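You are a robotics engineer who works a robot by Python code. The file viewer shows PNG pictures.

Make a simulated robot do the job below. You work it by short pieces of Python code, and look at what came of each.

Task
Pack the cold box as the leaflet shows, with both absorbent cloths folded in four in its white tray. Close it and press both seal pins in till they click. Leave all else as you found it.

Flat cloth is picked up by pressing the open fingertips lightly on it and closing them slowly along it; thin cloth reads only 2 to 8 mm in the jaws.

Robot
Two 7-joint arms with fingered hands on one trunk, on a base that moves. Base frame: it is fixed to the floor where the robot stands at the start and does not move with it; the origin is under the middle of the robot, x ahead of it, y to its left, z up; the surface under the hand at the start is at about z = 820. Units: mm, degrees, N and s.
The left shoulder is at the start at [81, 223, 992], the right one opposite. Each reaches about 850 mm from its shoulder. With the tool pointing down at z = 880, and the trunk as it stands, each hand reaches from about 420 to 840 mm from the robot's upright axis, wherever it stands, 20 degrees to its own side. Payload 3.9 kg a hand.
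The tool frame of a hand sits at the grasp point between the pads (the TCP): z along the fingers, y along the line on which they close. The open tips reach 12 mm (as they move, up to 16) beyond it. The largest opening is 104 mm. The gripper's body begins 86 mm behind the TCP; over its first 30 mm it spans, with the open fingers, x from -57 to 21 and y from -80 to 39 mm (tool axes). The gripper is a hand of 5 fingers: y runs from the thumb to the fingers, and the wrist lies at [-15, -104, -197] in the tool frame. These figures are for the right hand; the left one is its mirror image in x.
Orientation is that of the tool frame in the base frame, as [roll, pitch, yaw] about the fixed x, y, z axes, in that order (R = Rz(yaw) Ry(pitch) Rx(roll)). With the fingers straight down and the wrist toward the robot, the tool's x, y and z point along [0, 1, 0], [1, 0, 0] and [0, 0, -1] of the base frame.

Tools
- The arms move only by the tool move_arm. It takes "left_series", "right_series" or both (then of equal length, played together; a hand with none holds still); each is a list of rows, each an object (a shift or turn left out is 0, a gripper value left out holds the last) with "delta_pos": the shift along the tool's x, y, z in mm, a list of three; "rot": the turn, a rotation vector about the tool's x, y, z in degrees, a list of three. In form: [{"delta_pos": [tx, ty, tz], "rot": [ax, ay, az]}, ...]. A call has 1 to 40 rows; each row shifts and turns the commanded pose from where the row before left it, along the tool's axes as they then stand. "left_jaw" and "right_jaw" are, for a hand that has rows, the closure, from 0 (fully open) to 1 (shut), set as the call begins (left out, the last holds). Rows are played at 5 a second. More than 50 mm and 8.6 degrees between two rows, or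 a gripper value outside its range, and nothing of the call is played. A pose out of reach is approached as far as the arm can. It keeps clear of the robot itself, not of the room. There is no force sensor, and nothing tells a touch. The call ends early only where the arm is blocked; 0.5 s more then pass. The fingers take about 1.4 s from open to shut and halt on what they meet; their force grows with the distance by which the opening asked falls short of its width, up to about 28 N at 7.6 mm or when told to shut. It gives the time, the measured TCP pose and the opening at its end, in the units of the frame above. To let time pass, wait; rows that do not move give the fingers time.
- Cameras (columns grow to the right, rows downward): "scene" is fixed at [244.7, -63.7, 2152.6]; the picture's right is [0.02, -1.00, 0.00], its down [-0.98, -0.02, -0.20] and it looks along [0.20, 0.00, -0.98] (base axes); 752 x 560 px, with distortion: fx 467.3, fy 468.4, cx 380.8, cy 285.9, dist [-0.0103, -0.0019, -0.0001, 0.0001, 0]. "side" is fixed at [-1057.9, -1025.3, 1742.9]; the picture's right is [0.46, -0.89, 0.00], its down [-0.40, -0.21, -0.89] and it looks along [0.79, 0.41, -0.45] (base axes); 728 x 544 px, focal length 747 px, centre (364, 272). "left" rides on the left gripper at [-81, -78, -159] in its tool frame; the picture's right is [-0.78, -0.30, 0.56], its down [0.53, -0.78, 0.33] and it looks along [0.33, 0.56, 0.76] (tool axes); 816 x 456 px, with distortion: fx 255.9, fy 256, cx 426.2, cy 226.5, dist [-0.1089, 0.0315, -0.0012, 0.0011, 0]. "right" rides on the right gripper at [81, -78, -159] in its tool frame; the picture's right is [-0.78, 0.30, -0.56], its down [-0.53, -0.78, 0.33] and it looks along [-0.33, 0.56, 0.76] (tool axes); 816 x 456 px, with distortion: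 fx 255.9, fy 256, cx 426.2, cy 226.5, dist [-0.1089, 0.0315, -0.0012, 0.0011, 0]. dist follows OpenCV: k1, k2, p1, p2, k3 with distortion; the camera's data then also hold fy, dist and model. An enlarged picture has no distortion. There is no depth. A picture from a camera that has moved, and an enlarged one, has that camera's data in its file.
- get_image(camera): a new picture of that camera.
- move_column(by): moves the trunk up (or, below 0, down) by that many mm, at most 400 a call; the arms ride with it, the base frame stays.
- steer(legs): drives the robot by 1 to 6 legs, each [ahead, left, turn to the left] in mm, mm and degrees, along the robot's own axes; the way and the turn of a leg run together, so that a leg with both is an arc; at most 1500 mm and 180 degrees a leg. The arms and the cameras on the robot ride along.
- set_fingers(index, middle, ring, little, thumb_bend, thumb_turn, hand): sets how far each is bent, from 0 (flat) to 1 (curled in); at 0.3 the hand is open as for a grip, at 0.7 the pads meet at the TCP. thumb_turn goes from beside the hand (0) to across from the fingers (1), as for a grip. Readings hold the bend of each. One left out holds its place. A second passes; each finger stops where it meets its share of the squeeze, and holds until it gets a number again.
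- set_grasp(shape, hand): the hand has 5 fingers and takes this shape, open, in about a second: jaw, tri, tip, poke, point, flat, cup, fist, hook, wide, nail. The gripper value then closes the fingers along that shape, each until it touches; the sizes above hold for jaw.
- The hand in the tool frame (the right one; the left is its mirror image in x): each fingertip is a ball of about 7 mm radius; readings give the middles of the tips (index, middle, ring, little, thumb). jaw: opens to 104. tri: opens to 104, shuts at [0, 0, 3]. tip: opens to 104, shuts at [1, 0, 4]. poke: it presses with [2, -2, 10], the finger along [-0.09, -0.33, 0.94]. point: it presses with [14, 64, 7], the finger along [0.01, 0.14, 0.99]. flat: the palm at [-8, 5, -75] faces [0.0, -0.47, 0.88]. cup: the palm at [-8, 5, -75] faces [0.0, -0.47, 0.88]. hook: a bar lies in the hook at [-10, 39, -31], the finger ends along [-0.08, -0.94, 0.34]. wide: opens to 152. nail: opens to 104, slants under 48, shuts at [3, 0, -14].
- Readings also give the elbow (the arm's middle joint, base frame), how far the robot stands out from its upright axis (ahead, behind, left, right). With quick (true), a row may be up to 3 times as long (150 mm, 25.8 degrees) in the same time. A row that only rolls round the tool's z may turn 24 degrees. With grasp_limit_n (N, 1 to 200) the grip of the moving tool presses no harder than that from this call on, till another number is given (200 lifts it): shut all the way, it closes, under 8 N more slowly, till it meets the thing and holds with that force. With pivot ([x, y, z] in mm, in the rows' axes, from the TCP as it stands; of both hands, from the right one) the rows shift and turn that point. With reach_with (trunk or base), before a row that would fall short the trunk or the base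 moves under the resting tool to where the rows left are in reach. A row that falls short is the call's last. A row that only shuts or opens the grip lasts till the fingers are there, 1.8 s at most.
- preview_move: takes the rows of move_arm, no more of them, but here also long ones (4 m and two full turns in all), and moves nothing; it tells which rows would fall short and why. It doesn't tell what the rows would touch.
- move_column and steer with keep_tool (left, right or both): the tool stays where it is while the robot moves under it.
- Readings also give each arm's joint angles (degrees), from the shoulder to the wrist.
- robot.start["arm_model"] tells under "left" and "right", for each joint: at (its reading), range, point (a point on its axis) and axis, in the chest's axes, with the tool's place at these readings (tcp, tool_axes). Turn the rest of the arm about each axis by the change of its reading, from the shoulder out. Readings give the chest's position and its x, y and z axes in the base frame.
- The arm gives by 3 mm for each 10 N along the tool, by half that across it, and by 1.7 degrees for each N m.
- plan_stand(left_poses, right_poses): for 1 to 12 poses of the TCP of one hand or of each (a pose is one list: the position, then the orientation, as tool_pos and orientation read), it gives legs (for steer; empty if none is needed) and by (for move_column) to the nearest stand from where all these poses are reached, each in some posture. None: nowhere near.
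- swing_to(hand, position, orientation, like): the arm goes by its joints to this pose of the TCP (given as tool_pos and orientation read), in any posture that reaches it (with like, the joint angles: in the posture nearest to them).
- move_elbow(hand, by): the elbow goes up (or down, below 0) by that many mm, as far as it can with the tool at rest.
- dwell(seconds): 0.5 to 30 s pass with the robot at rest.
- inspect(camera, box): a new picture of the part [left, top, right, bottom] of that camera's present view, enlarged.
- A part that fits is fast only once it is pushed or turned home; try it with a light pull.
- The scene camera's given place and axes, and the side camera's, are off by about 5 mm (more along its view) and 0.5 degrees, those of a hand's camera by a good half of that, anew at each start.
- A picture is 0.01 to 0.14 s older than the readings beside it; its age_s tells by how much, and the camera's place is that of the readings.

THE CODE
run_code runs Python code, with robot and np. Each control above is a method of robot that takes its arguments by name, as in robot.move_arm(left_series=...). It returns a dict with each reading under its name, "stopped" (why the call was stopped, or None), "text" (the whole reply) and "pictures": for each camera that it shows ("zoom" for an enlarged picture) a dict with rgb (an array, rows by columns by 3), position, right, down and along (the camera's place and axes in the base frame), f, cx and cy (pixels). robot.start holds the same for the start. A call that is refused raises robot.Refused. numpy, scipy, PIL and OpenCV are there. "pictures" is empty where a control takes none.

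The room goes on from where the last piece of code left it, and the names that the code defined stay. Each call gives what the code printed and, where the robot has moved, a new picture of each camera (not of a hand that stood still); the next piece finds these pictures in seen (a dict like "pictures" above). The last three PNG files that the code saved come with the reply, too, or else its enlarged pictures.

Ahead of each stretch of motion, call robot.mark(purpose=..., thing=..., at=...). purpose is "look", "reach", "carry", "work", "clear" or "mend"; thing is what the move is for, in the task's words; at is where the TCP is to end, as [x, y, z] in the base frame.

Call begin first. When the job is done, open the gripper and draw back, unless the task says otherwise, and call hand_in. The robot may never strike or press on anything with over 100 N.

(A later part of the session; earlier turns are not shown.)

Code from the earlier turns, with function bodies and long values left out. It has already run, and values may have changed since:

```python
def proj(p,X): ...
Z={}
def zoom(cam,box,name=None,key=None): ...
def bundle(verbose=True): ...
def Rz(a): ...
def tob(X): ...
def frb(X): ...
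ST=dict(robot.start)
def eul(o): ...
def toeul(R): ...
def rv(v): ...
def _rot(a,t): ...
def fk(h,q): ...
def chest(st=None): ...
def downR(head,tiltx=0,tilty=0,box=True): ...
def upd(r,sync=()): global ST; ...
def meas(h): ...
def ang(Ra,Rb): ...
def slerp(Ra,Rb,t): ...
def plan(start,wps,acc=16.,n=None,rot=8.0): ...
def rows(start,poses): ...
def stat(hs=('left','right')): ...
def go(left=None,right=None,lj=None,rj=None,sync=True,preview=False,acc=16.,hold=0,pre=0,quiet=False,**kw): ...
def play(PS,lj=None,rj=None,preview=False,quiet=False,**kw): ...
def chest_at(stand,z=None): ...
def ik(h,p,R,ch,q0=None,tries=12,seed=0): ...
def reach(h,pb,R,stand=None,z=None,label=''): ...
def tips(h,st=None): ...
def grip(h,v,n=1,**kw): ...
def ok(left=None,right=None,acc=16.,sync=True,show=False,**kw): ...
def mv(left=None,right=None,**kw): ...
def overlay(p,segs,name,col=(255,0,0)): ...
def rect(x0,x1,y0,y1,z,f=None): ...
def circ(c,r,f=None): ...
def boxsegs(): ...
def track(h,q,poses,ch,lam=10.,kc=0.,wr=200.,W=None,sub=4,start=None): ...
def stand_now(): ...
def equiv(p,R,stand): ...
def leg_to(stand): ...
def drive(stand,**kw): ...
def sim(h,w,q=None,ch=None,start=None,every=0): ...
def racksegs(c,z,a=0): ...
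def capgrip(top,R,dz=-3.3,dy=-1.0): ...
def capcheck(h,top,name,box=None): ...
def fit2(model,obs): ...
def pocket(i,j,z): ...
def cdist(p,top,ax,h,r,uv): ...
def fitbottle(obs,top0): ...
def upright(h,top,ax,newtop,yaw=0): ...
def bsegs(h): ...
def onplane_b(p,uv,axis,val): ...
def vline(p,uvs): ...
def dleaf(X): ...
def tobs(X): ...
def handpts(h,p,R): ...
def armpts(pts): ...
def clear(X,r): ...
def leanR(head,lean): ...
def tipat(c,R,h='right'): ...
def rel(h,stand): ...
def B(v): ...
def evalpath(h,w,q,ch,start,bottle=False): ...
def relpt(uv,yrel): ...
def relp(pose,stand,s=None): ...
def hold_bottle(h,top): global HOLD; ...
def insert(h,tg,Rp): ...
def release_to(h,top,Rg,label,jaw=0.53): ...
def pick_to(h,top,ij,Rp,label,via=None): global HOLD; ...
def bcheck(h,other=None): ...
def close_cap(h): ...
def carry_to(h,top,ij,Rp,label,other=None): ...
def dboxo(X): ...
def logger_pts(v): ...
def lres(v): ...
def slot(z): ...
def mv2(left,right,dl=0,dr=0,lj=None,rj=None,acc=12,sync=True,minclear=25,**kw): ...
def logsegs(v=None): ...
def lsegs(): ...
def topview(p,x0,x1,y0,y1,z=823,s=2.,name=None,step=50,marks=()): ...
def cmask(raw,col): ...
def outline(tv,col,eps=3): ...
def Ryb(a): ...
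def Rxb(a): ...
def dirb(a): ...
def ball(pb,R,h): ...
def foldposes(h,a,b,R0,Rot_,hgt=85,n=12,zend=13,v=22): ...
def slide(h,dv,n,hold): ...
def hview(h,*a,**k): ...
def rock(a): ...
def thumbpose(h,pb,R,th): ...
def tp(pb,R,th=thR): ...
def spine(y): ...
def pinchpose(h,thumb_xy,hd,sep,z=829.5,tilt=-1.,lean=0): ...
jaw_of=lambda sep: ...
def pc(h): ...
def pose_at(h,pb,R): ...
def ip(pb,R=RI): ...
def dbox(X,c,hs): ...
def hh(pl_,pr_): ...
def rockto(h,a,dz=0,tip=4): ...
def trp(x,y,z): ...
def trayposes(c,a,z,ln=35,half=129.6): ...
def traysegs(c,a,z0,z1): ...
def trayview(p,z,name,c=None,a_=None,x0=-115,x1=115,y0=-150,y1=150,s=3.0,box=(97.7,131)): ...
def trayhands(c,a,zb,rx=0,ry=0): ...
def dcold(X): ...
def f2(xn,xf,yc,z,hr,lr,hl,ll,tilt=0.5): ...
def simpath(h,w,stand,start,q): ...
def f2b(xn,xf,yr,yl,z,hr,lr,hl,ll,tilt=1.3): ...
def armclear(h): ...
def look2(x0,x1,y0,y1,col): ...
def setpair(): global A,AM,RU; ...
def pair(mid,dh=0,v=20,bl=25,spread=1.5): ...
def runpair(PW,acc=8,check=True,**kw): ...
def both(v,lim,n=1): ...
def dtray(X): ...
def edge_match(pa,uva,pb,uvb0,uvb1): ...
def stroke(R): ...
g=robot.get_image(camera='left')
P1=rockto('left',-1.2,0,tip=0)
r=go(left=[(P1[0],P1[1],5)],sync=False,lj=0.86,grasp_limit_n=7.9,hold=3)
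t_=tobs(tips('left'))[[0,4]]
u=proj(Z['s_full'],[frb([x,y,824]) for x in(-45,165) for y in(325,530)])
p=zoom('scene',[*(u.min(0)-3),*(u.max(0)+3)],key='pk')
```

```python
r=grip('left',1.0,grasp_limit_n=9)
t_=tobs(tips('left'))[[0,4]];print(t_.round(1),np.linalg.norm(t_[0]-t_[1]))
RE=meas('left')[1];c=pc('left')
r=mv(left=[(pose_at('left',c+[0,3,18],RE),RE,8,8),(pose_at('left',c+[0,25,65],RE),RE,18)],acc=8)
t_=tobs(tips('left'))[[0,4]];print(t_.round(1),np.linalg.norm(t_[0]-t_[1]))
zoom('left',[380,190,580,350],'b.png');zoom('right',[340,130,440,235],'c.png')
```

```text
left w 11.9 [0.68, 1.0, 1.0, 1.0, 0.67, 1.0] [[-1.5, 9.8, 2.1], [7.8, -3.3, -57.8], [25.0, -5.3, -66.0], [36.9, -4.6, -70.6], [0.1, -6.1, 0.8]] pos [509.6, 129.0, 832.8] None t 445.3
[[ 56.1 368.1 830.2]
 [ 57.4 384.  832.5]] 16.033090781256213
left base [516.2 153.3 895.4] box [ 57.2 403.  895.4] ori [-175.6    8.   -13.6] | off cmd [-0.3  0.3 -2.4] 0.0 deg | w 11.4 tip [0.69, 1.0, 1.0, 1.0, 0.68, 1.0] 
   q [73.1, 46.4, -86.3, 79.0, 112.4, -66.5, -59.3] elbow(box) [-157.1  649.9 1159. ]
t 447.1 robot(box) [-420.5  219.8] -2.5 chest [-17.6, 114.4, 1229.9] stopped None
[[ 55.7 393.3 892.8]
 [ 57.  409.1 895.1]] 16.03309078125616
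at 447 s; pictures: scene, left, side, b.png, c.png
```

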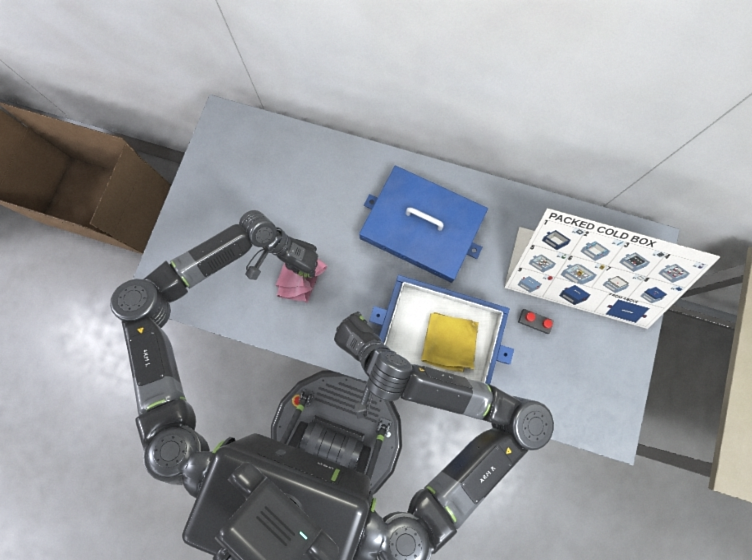

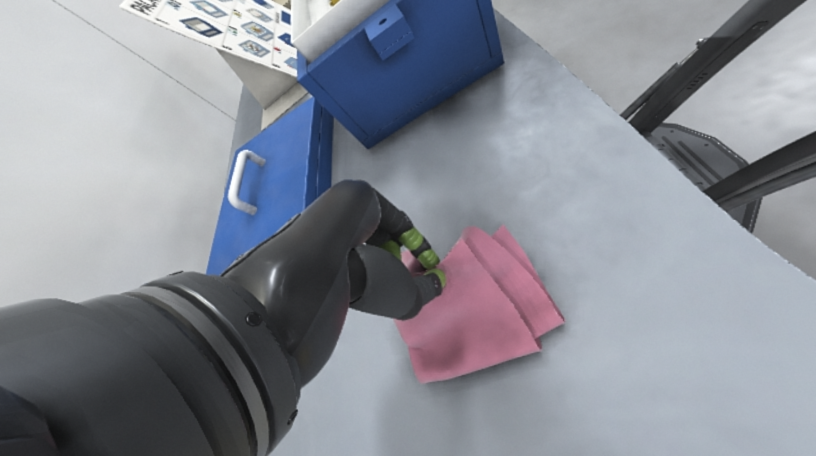

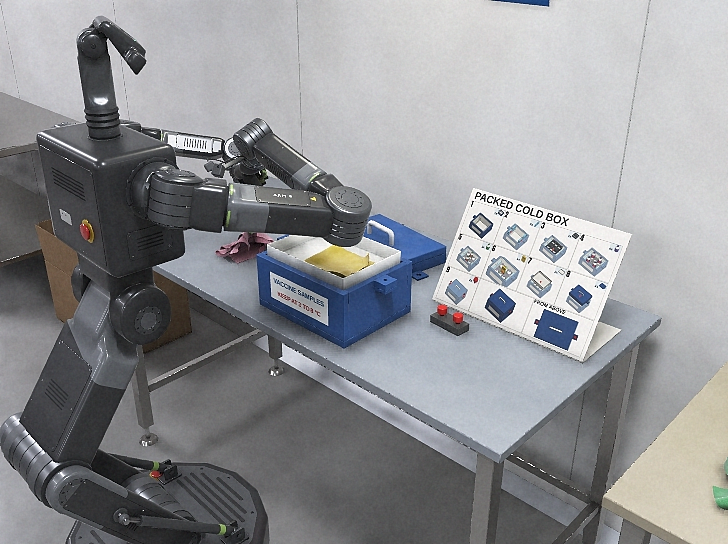

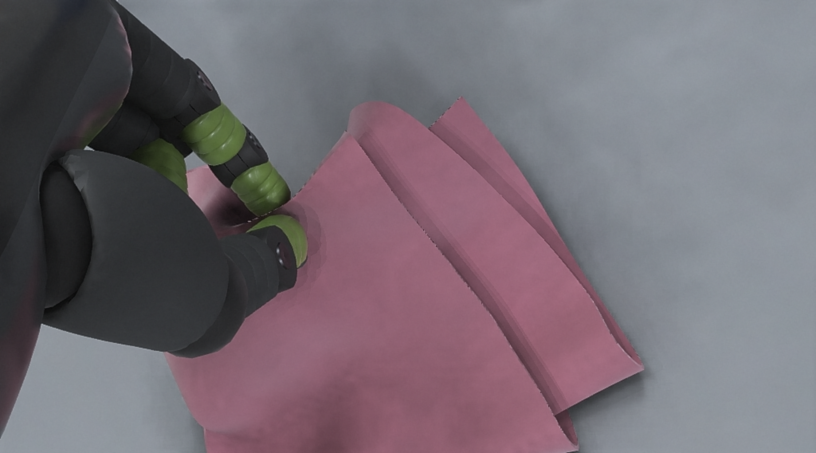

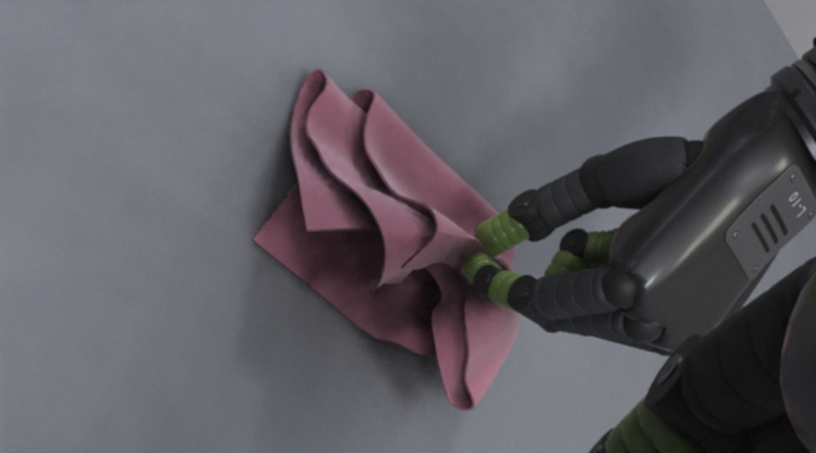

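```python
zoom('right',[360,170,425,225],'c.png');zoom('side',[210,222,280,275],'b.png')
u=proj(Z['s_full'],[frb([x,y,824]) for x in(-45,165) for y in(325,530)]);p=zoom('scene',[*(u.min(0)-3),*(u.max(0)+3)],'a.png')
```

```text
at 447 s; pictures: c.png, b.png, a.png
```

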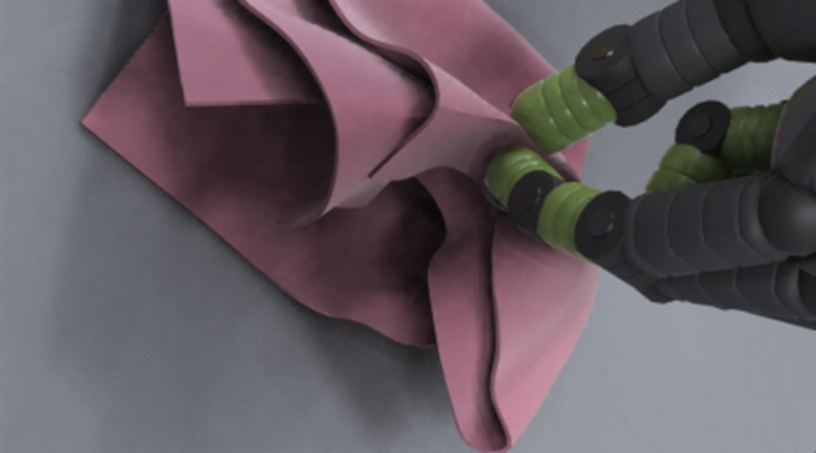

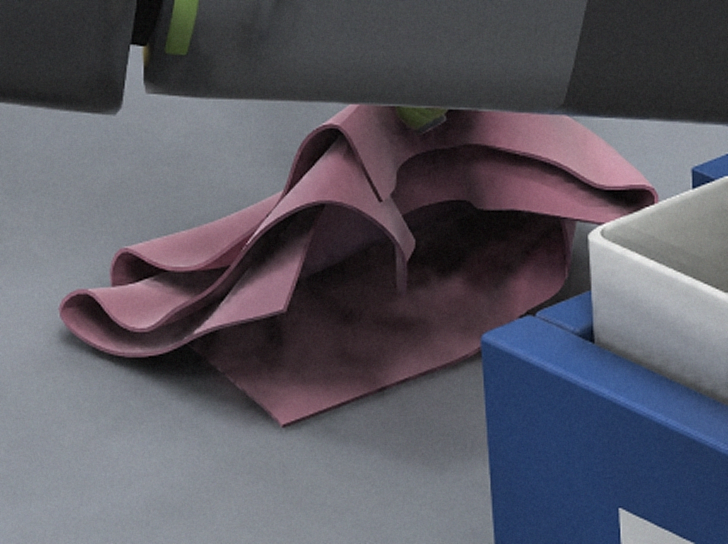

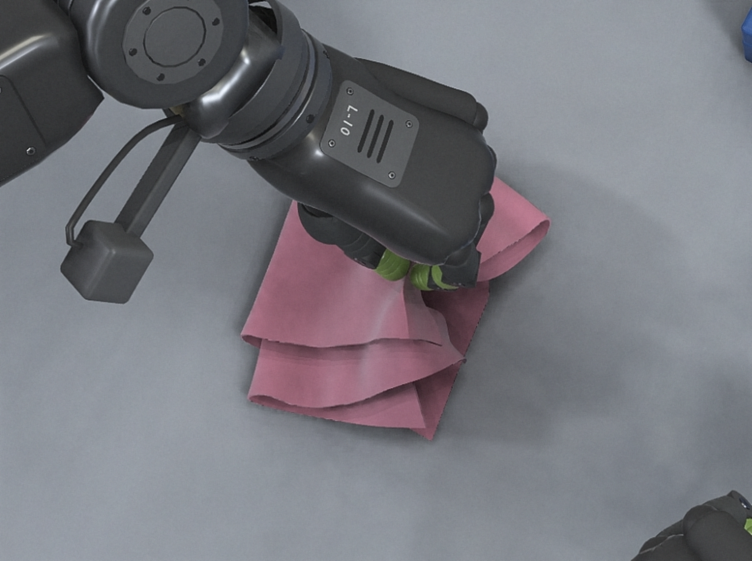

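```python
r=mv(left=[(pose_at('left',c+[0,3,18],RE),RE,18,8),(pose_at('left',c+[0,0,2.5],RE),RE,8)],acc=8)
r=grip('left',0.80,grasp_limit_n=9)
t_=tobs(tips('left'))[[0,4]];print(t_.round(1),np.linalg.norm(t_[0]-t_[1]))
zoom('left',[395,215,515,310],'b.png');zoom('right',[350,165,420,225],'c.png');zoom('side',[210,222,280,275],'a.png')
```

```text
left base [509.9 129.  835.6] box [ 57.9 377.9 835.6] ori [-175.6    8.   -13.5] | off cmd [0.3 0.  0.3] 0.1 deg | w 11.4 tip [0.69, 1.0, 1.0, 1.0, 0.68, 1.0] 
   q [68.0, 40.7, -88.3, 73.2, 111.2, -60.8, -62.1] elbow(box) [-145.7  625.1 1131. ]
t 448.8 robot(box) [-420.5  219.8] -2.5 chest [-17.7, 114.2, 1230.6] stopped None
left w 22.2 [0.61, 0.94, 0.95, 0.97, 0.62, 1.0] [[0.3, 17.9, 4.1], [9.2, -4.0, -48.2], [24.3, -6.9, -55.6], [36.7, -7.8, -62.6], [-0.5, -17.8, 3.7]] pos [509.9, 129.2, 835.3] None t 450.2
[[ 58.2 360.6 829.9]
 [ 56.2 396.1 833.1]] 35.71120272407528
at 450 s; pictures: scene, left, side, b.png, c.png, a.png
```

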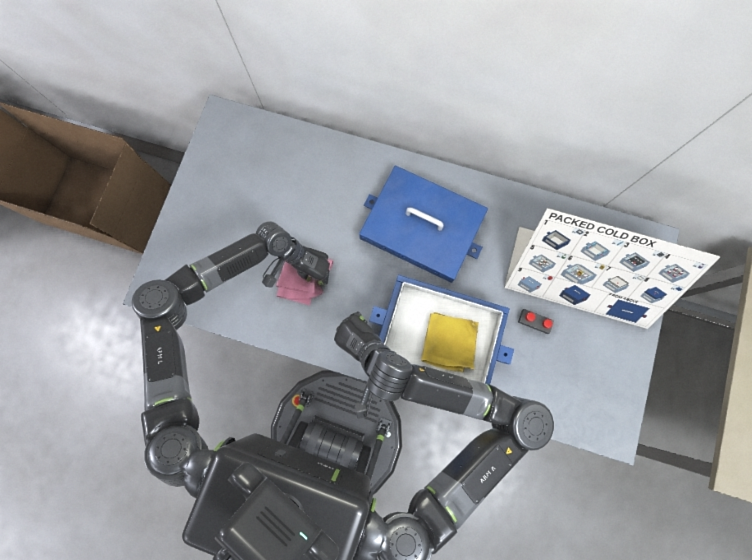

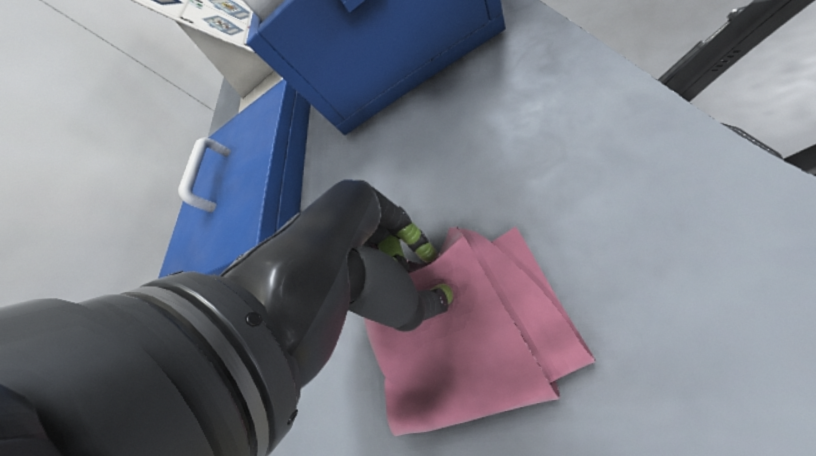

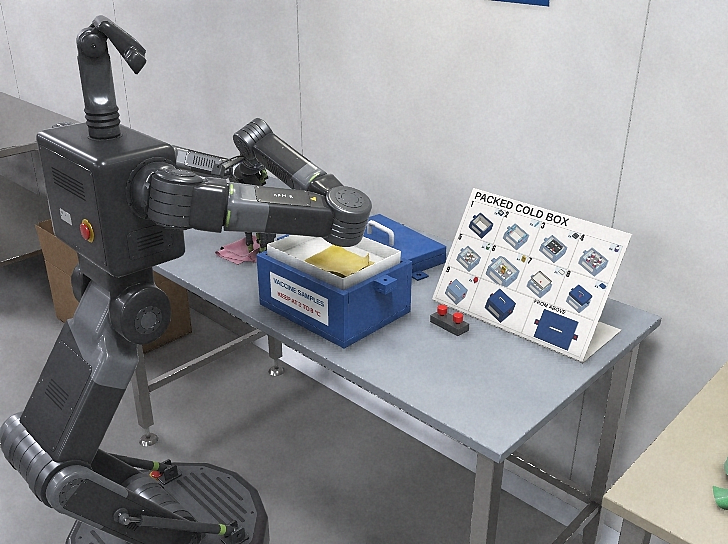

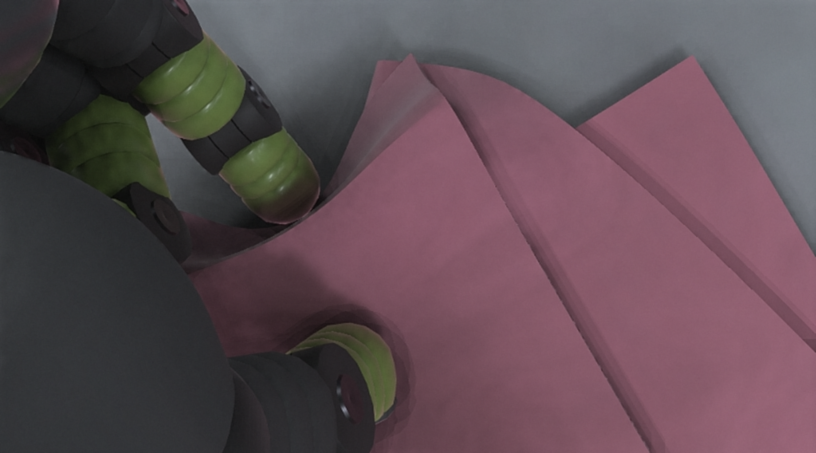

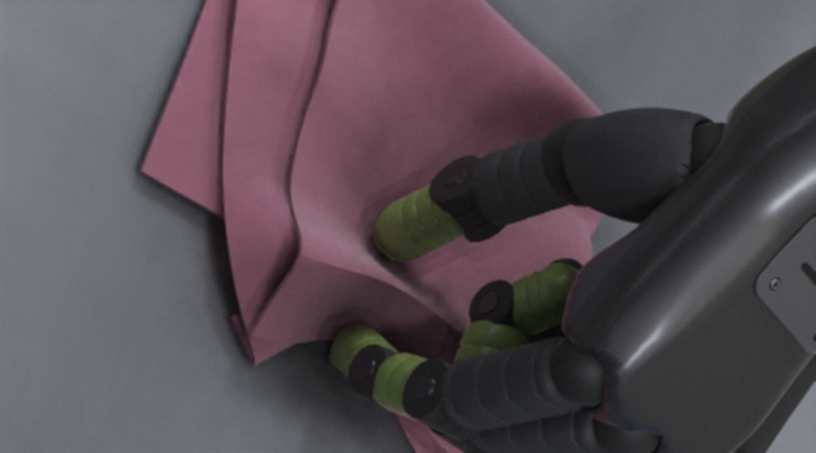

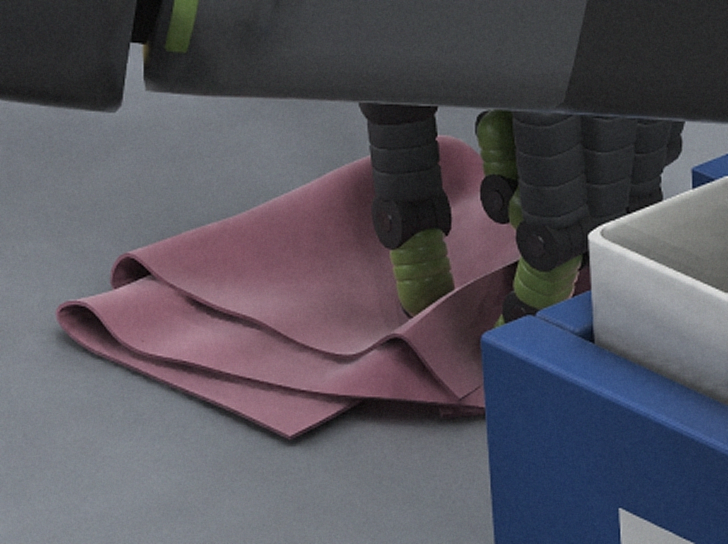

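```python
pl,Rl=meas('left')
r=go(left=[(pl+B([0,-5,0.3]),Rl,2)],lj=1.0,grasp_limit_n=7.9,hold=5)
t_=tobs(tips('left'))[[0,4]];print(t_.round(1),np.linalg.norm(t_[0]-t_[1]))
zoom('left',[395,215,515,310],'b.png');zoom('right',[350,165,420,225],'c.png');zoom('side',[210,222,280,275],'a.png')
```

```text
left base [508.2 124.2 836.6] box [ 57.6 372.8 836.6] ori [-175.6    8.   -13.5] | off cmd [-0.3 -0.2  1. ] 0.0 deg | w 0.0 tip [0.67, 0.98, 1.0, 1.0, 0.7, 1.0] 
   q [68.1, 40.3, -88.3, 73.6, 110.8, -60.6, -61.3] elbow(box) [-145.2  623.2 1131. ]
t 452.3 robot(box) [-420.5  219.8] -2.5 chest [-17.8, 114.2, 1230.6] stopped None
[[ 56.3 366.7 832. ]
 [ 56.  383.1 833.5]] 16.503938923784247
at 452 s; pictures: scene, left, side, b.png, c.png, a.png
```

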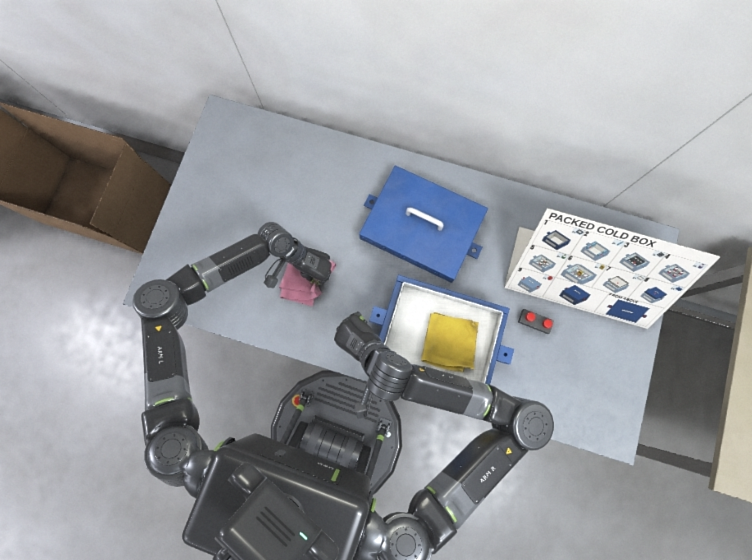

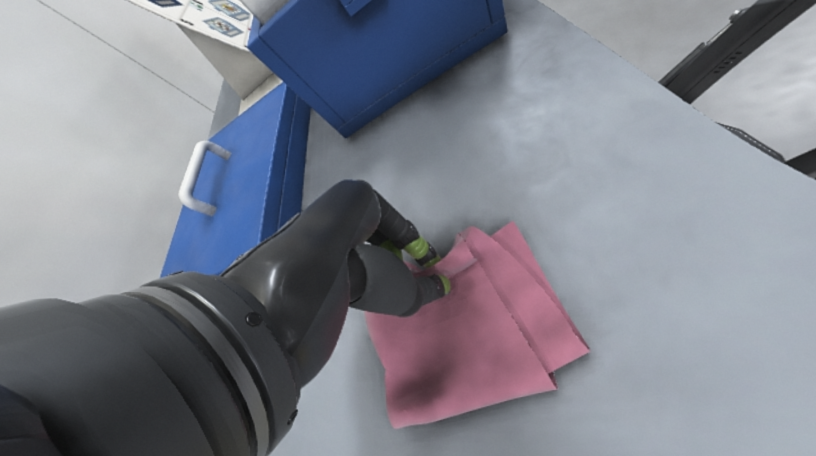

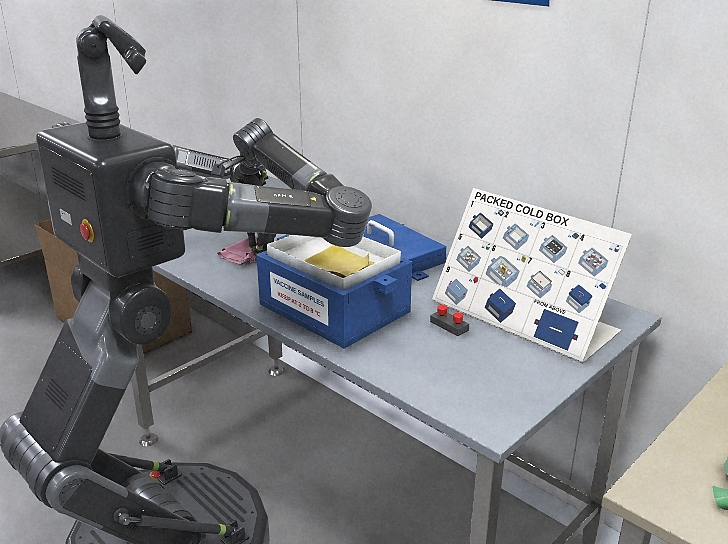

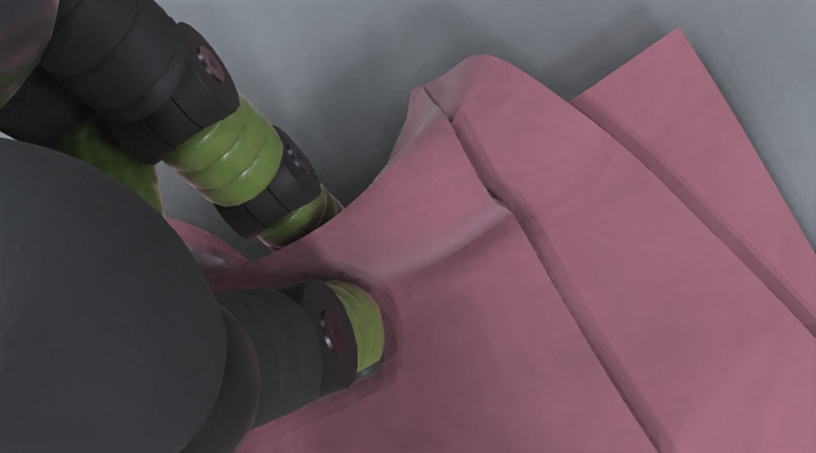

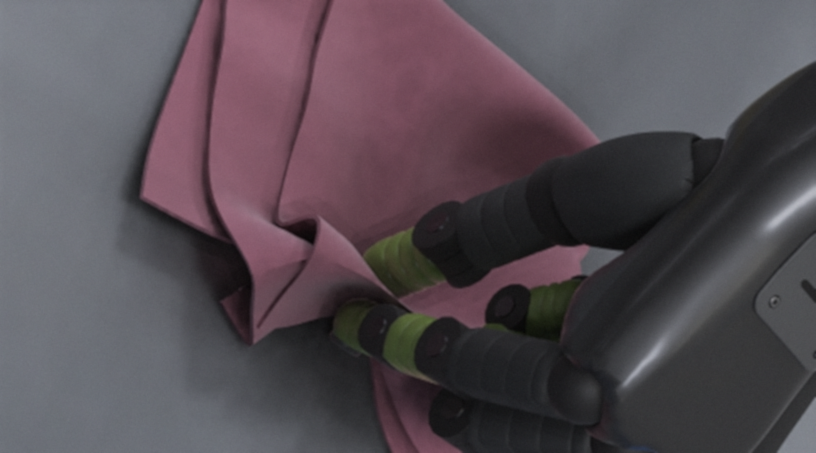

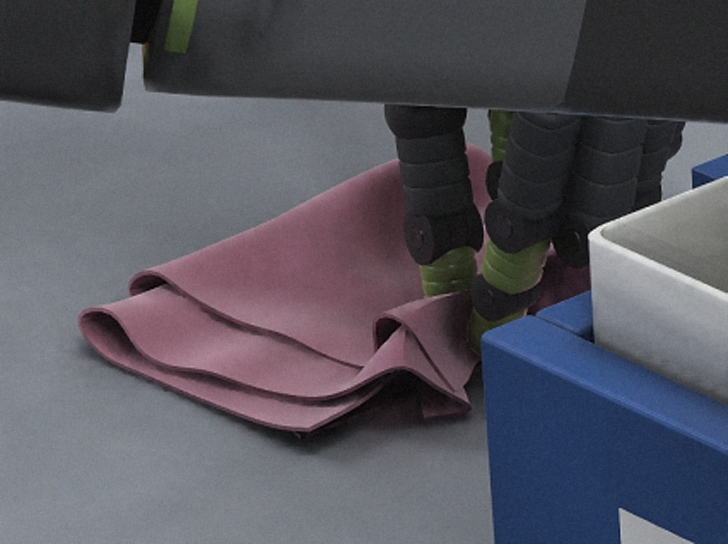

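```python
u=proj(Z['s_full'],[frb([x,y,824]) for x in(-45,165) for y in(325,530)]);p=zoom('scene',[*(u.min(0)-3),*(u.max(0)+3)],key='pk')
tv=topview(p,-45,165,325,530,z=825,s=4,name='a.png',step=25,marks=list(t_))
ftr=np.array(ST['right_fingertips']);print(ftr[[0,4]])
for hd,tl,ln in[(80,8,-22),(80,8,-28),(70,8,-25),(60,8,-22),(45,8,-15)]:
    R=downR(hd,tl,ln);P=(frb([-8,385,826])-R@ftr[0],R)
    print(hd,tl,ln,'hh %.0f'%hh(meas('left'),P),'lifted %.0f'%hh((meas('left')[0]+B([10,15,70]),meas('left')[1]),P))
    simpath('right',[(P[0]+B([-40,-20,130]),R,35,40),(P[0]+[0,0,20],R,20,8),(P[0],R,8)],tuple(stand_now()),meas('right'),ST['right_joint angles'])
```

```text
[[ -0.1  18.7   3.4]
 [  0.2 -20.1   3.9]]
80 8 -22 hh 19 lifted 39
   right n 16 hand-box 75 arm-box 18 err 0.1 margins [ 95.  23.  56.  14.  99.  38. 164.] end q [ 60.   0. -91.  85.  37. -58.   2.] elb [-137.    5. 1065.]
80 8 -28 hh 23 lifted 43
   right n 16 hand-box 75 arm-box 17 err 0.1 margins [ 95.  23.  53.  14. 100.  37. 162.] end q [ 59.   0. -94.  87.  29. -59.   6.] elb [-138.    5. 1063.]
70 8 -25 hh 22 lifted 42
   right n 16 hand-box 75 arm-box 20 err 0.1 margins [ 95.  20.  53.  14. 100.  33. 153.] end q [ 60.  -3. -94.  85.  28. -64.  16.] elb [-137.   20. 1065.]
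60 8 -22 hh 23 lifted 38
   right n 16 hand-box 75 arm-box 21 err 0.1 margins [ 95.  18.  53.  14. 100.  28. 143.] end q [ 60.  -5. -94.  83.  28. -69.  26.] elb [-138.   33. 1067.]
45 8 -15 hh 22 lifted 31
   right n 16 hand-box 76 arm-box 21 err 0.1 margins [ 95.  16.  55.  14. 100.  23. 130.] end q [ 59.  -7. -92.  80.  30. -74.  40.] elb [-141.   45. 1065.]
at 452 s; pictures: a.png
```

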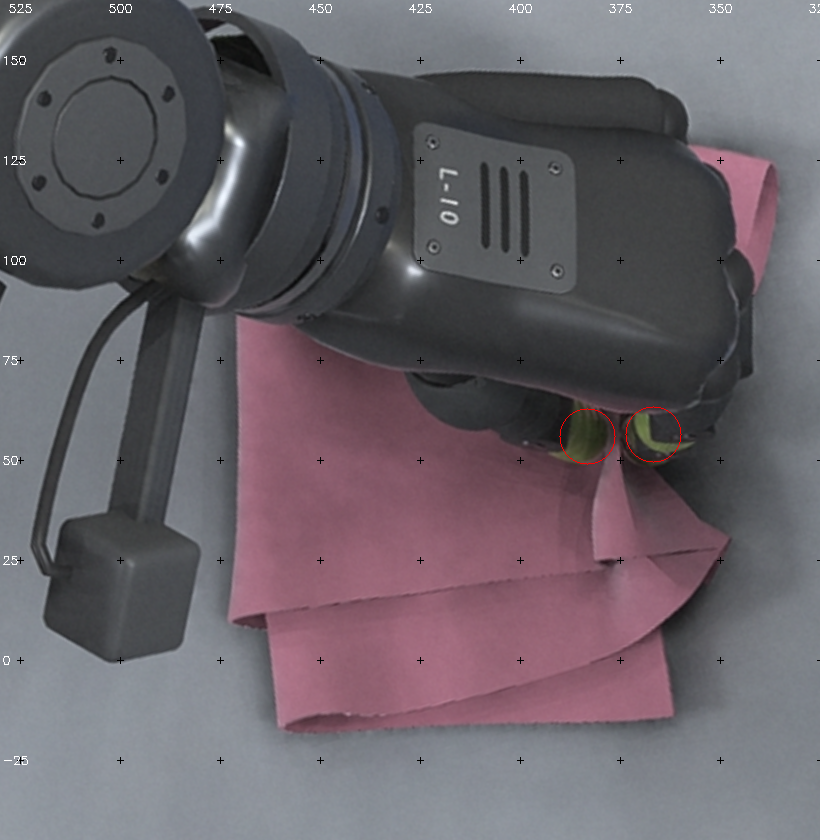

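```python
RP=downR(76,8,-27);PP=(frb([-7,373,825.5])-RP@ftr[0],RP)
robot.mark(purpose='mend',thing='pink absorbent cloth',at=[float(v) for v in PP[0]])
r=upd(robot.move_elbow(hand='right',by=55));stat(['right'])
W=[(PP[0]+B([-40,-15,130]),RP,38,40),(PP[0]+B([-3,0,22]),RP,22)]
simpath('right',W,tuple(stand_now()),meas('right'),ST['right_joint angles'])
r=mv(right=W[:1]);print('armclear',armclear('right'))
simpath('right',W[1:]+[(PP[0],RP,8)],tuple(stand_now()),meas('right'),ST['right_joint angles']);
```

```text
right base [ 342.9  -16.6 1074.5] box [ -62.1  191.6 1074.5] ori [-178.9   21.6  154.2] | off cmd [-0.6 -1.2 -0.2] 0.0 deg | w 24.9 tip [0.6, 0.93, 0.95, 0.96, 0.61, 1.0] 
   q [87.2, 36.0, -78.6, 130.6, 67.5, -66.9, 8.1] elbow(box) [-148.4 -197.  1218. ]
t 453.3 robot(box) [-420.5  219.8] -2.5 chest [-17.8, 114.2, 1230.0] stopped None
   right n 13 hand-box 74 arm-box 47 err 0.1 margins [ 84.  23.  46.  14.  97.  42. 151.] end q [  69.    0. -101.   91.   34.  -60.   18.] elb [-115.    2. 1108.]
right base [393.  125.  961.6] box [-53.3 341.6 961.6] ori [-171.    26.9  154.1] | off cmd [-0.1  0.8  0.5] 0.2 deg | w 24.9 tip [0.6, 0.93, 0.95, 0.96, 0.61, 1.0] 
   q [78.9, 2.3, -93.5, 108.2, 42.6, -74.1, 21.7] elbow(box) [ -95.6  -16.2 1163. ]
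t 455.5 robot(box) [-420.5  219.8] -2.5 chest [-17.3, 115.2, 1229.7] stopped None
armclear 108.05977559846633
   right n 9 hand-box 98 arm-box 32 err 0.0 margins [ 92.  23.  45.  37. 122.  43. 151.] end q [  67.    0. -102.   88.   32.  -57.   18.] elb [-120.    4. 1098.]
at 455 s; pictures: scene, right, side
```

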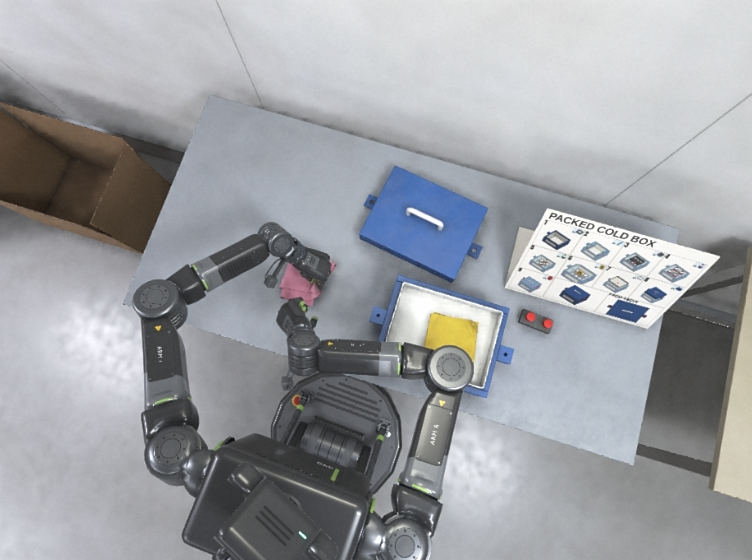

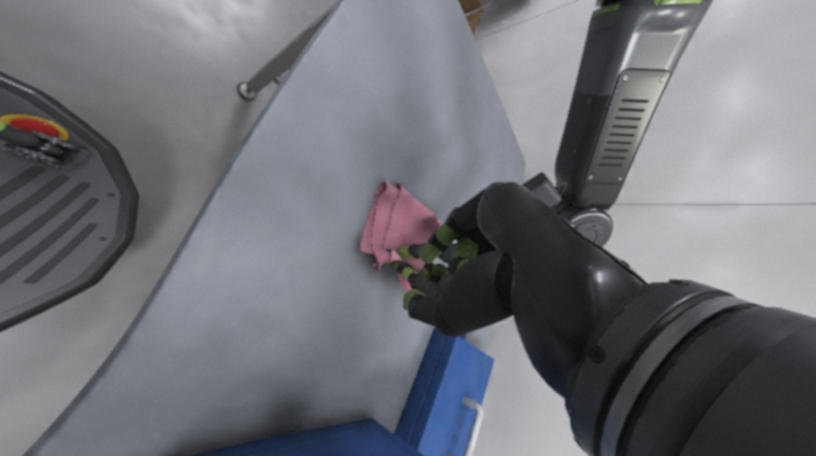

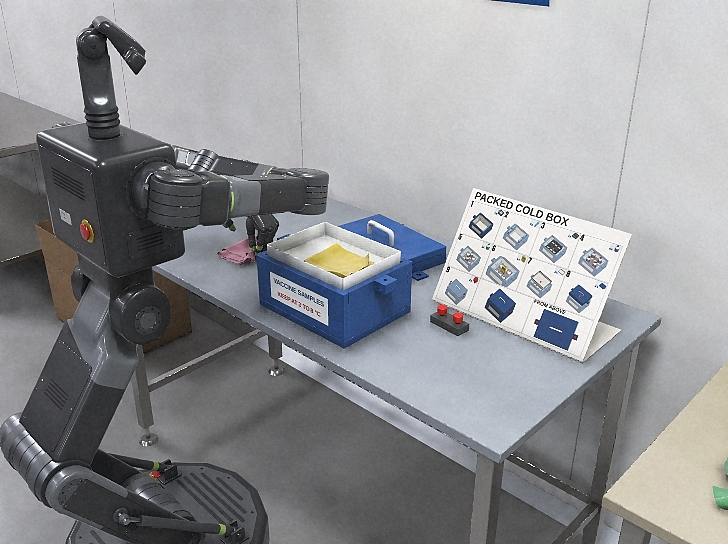

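```python
r=mv(right=[(PP[0]+B([-2,0,14]),RP,24)]);print('armclear',armclear('right'))
tr=tobs(tips('right'))[[0,4]];print(tr.round(1))
p=dict(robot.get_image(camera='left')['pictures']['left']);p['name']='left'
topview(p,-50,80,330,440,z=826,s=6,name='a.png',step=10,marks=list(tr))
zoom('right',[370,210,470,300],'c.png');zoom('left',[440,180,560,280],'b.png')
```

```text
right base [433.8 128.  844.7] box [-15.  355.8 844.7] ori [-171.3   26.6  154. ] | off cmd [ 0.  -0.  -0.4] 0.3 deg | w 24.9 tip [0.6, 0.93, 0.95, 0.96, 0.61, 1.0] 
   q [68.7, -0.4, -101.9, 90.5, 32.8, -58.8, 18.8] elbow(box) [-113.6   -0.6 1105. ]
t 457.4 robot(box) [-420.5  219.8] -2.5 chest [-17.2, 115.4, 1230.3] stopped None
armclear 42.38240778455892
[[ -9.1 373.  839.2]
 [-18.3 335.6 843.9]]
at 457 s; pictures: scene, right, side, a.png, c.png, b.png
```

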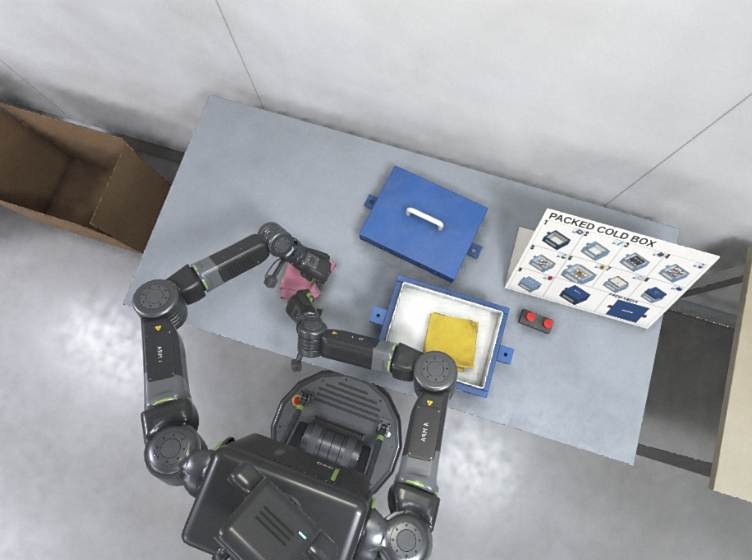

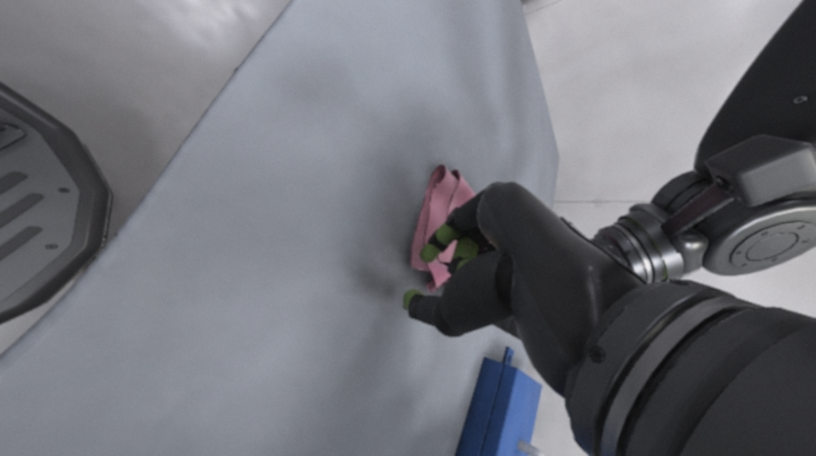

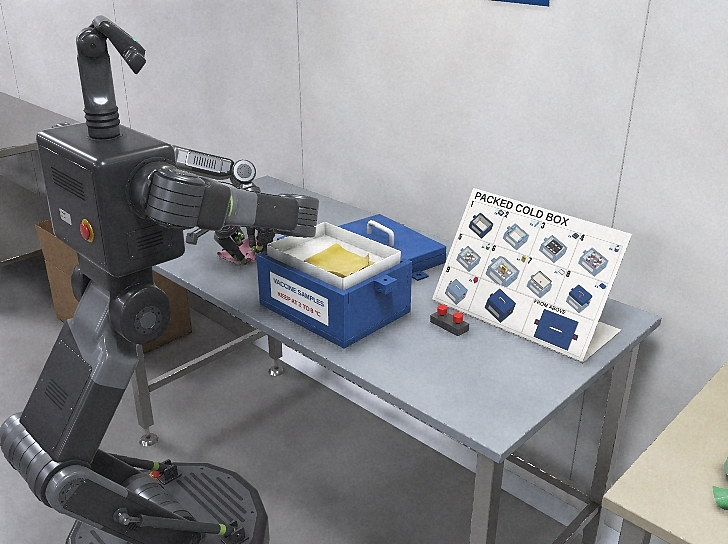

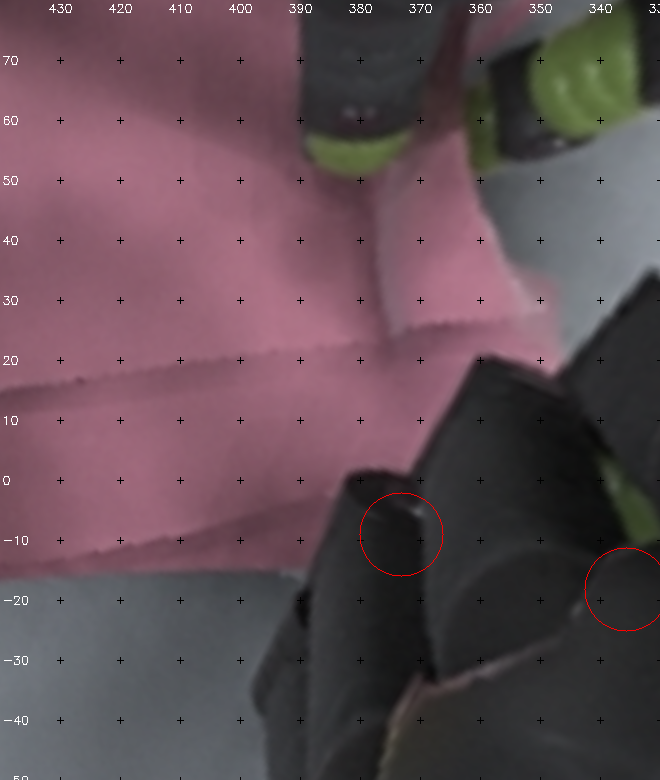

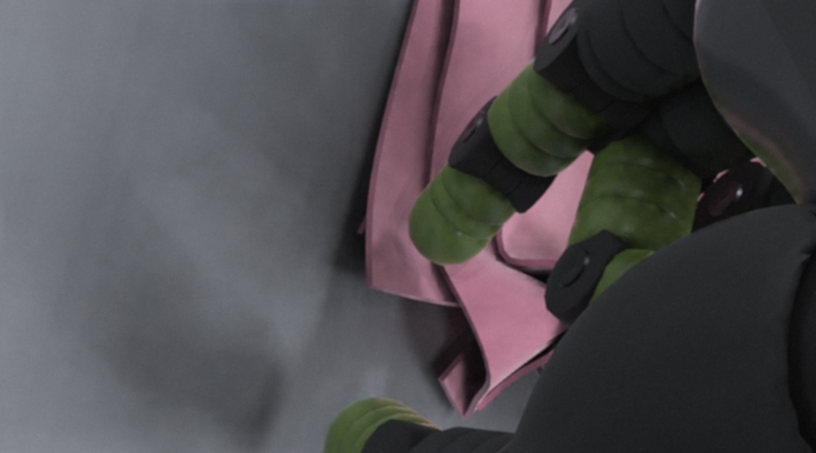

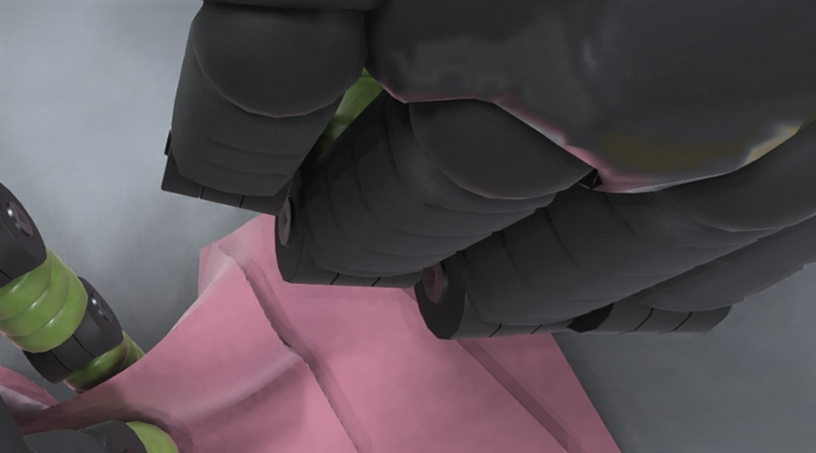

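```python
r=mv(right=[(PP[0]+B([-0.5,0,-0.5]),RP,8)]);print('armclear',armclear('right'),tobs(tips('right'))[[0,4]].round(1))
RE=meas('left')[1];c=pc('left')
r=mv(left=[(pose_at('left',c+[2,3,20],RE),RE,8,8),(pose_at('left',c+[8,16,62],RE),RE,8)],acc=8,lj=1.0,grasp_limit_n=3)
t_=tobs(tips('left'))[[0,4]];print(t_.round(1),np.linalg.norm(t_[0]-t_[1]))
zoom('left',[380,190,580,350],'b.png');zoom('right',[370,160,520,330],'c.png');zoom('side',[210,222,280,275],'a.png')
```

```text
right base [435.2 129.6 834.4] box [-14.1 357.7 834.4] ori [-171.6   26.7  153.5] | off cmd [-0.   2.   3.8] 0.5 deg | w 25.3 tip [0.62, 0.93, 0.95, 0.96, 0.61, 1.0] 
   q [67.4, -0.8, -102.3, 88.8, 31.4, -57.8, 19.1] elbow(box) [-116.6    2.6 1098. ]
t 458.4 robot(box) [-420.5  219.8] -2.5 chest [-18.1, 115.4, 1230.3] stopped None
armclear 34.42609978413785 [[ -8.4 374.3 829.2]
 [-17.5 337.6 833.5]]
left base [520.2 137.3 897.7] box [ 65.5 388.7 897.7] ori [-175.6    8.   -13.6] | off cmd [ 0.2 -0.4 -0.9] 0.1 deg | w 0.0 tip [0.66, 0.97, 0.99, 1.0, 0.7, 1.0] 
   q [73.0, 43.6, -85.4, 76.8, 111.6, -67.1, -58.4] elbow(box) [-147.4  638.1 1157. ]
t 461.6 robot(box) [-420.5  219.7] -2.5 chest [-18.4, 115.1, 1230.3] stopped None
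[[ 64.2 383.7 892.1]
 [ 64.9 399.6 895.1]] 16.155494421403457
at 462 s; pictures: scene, right, left, side, b.png, c.png, a.png
```

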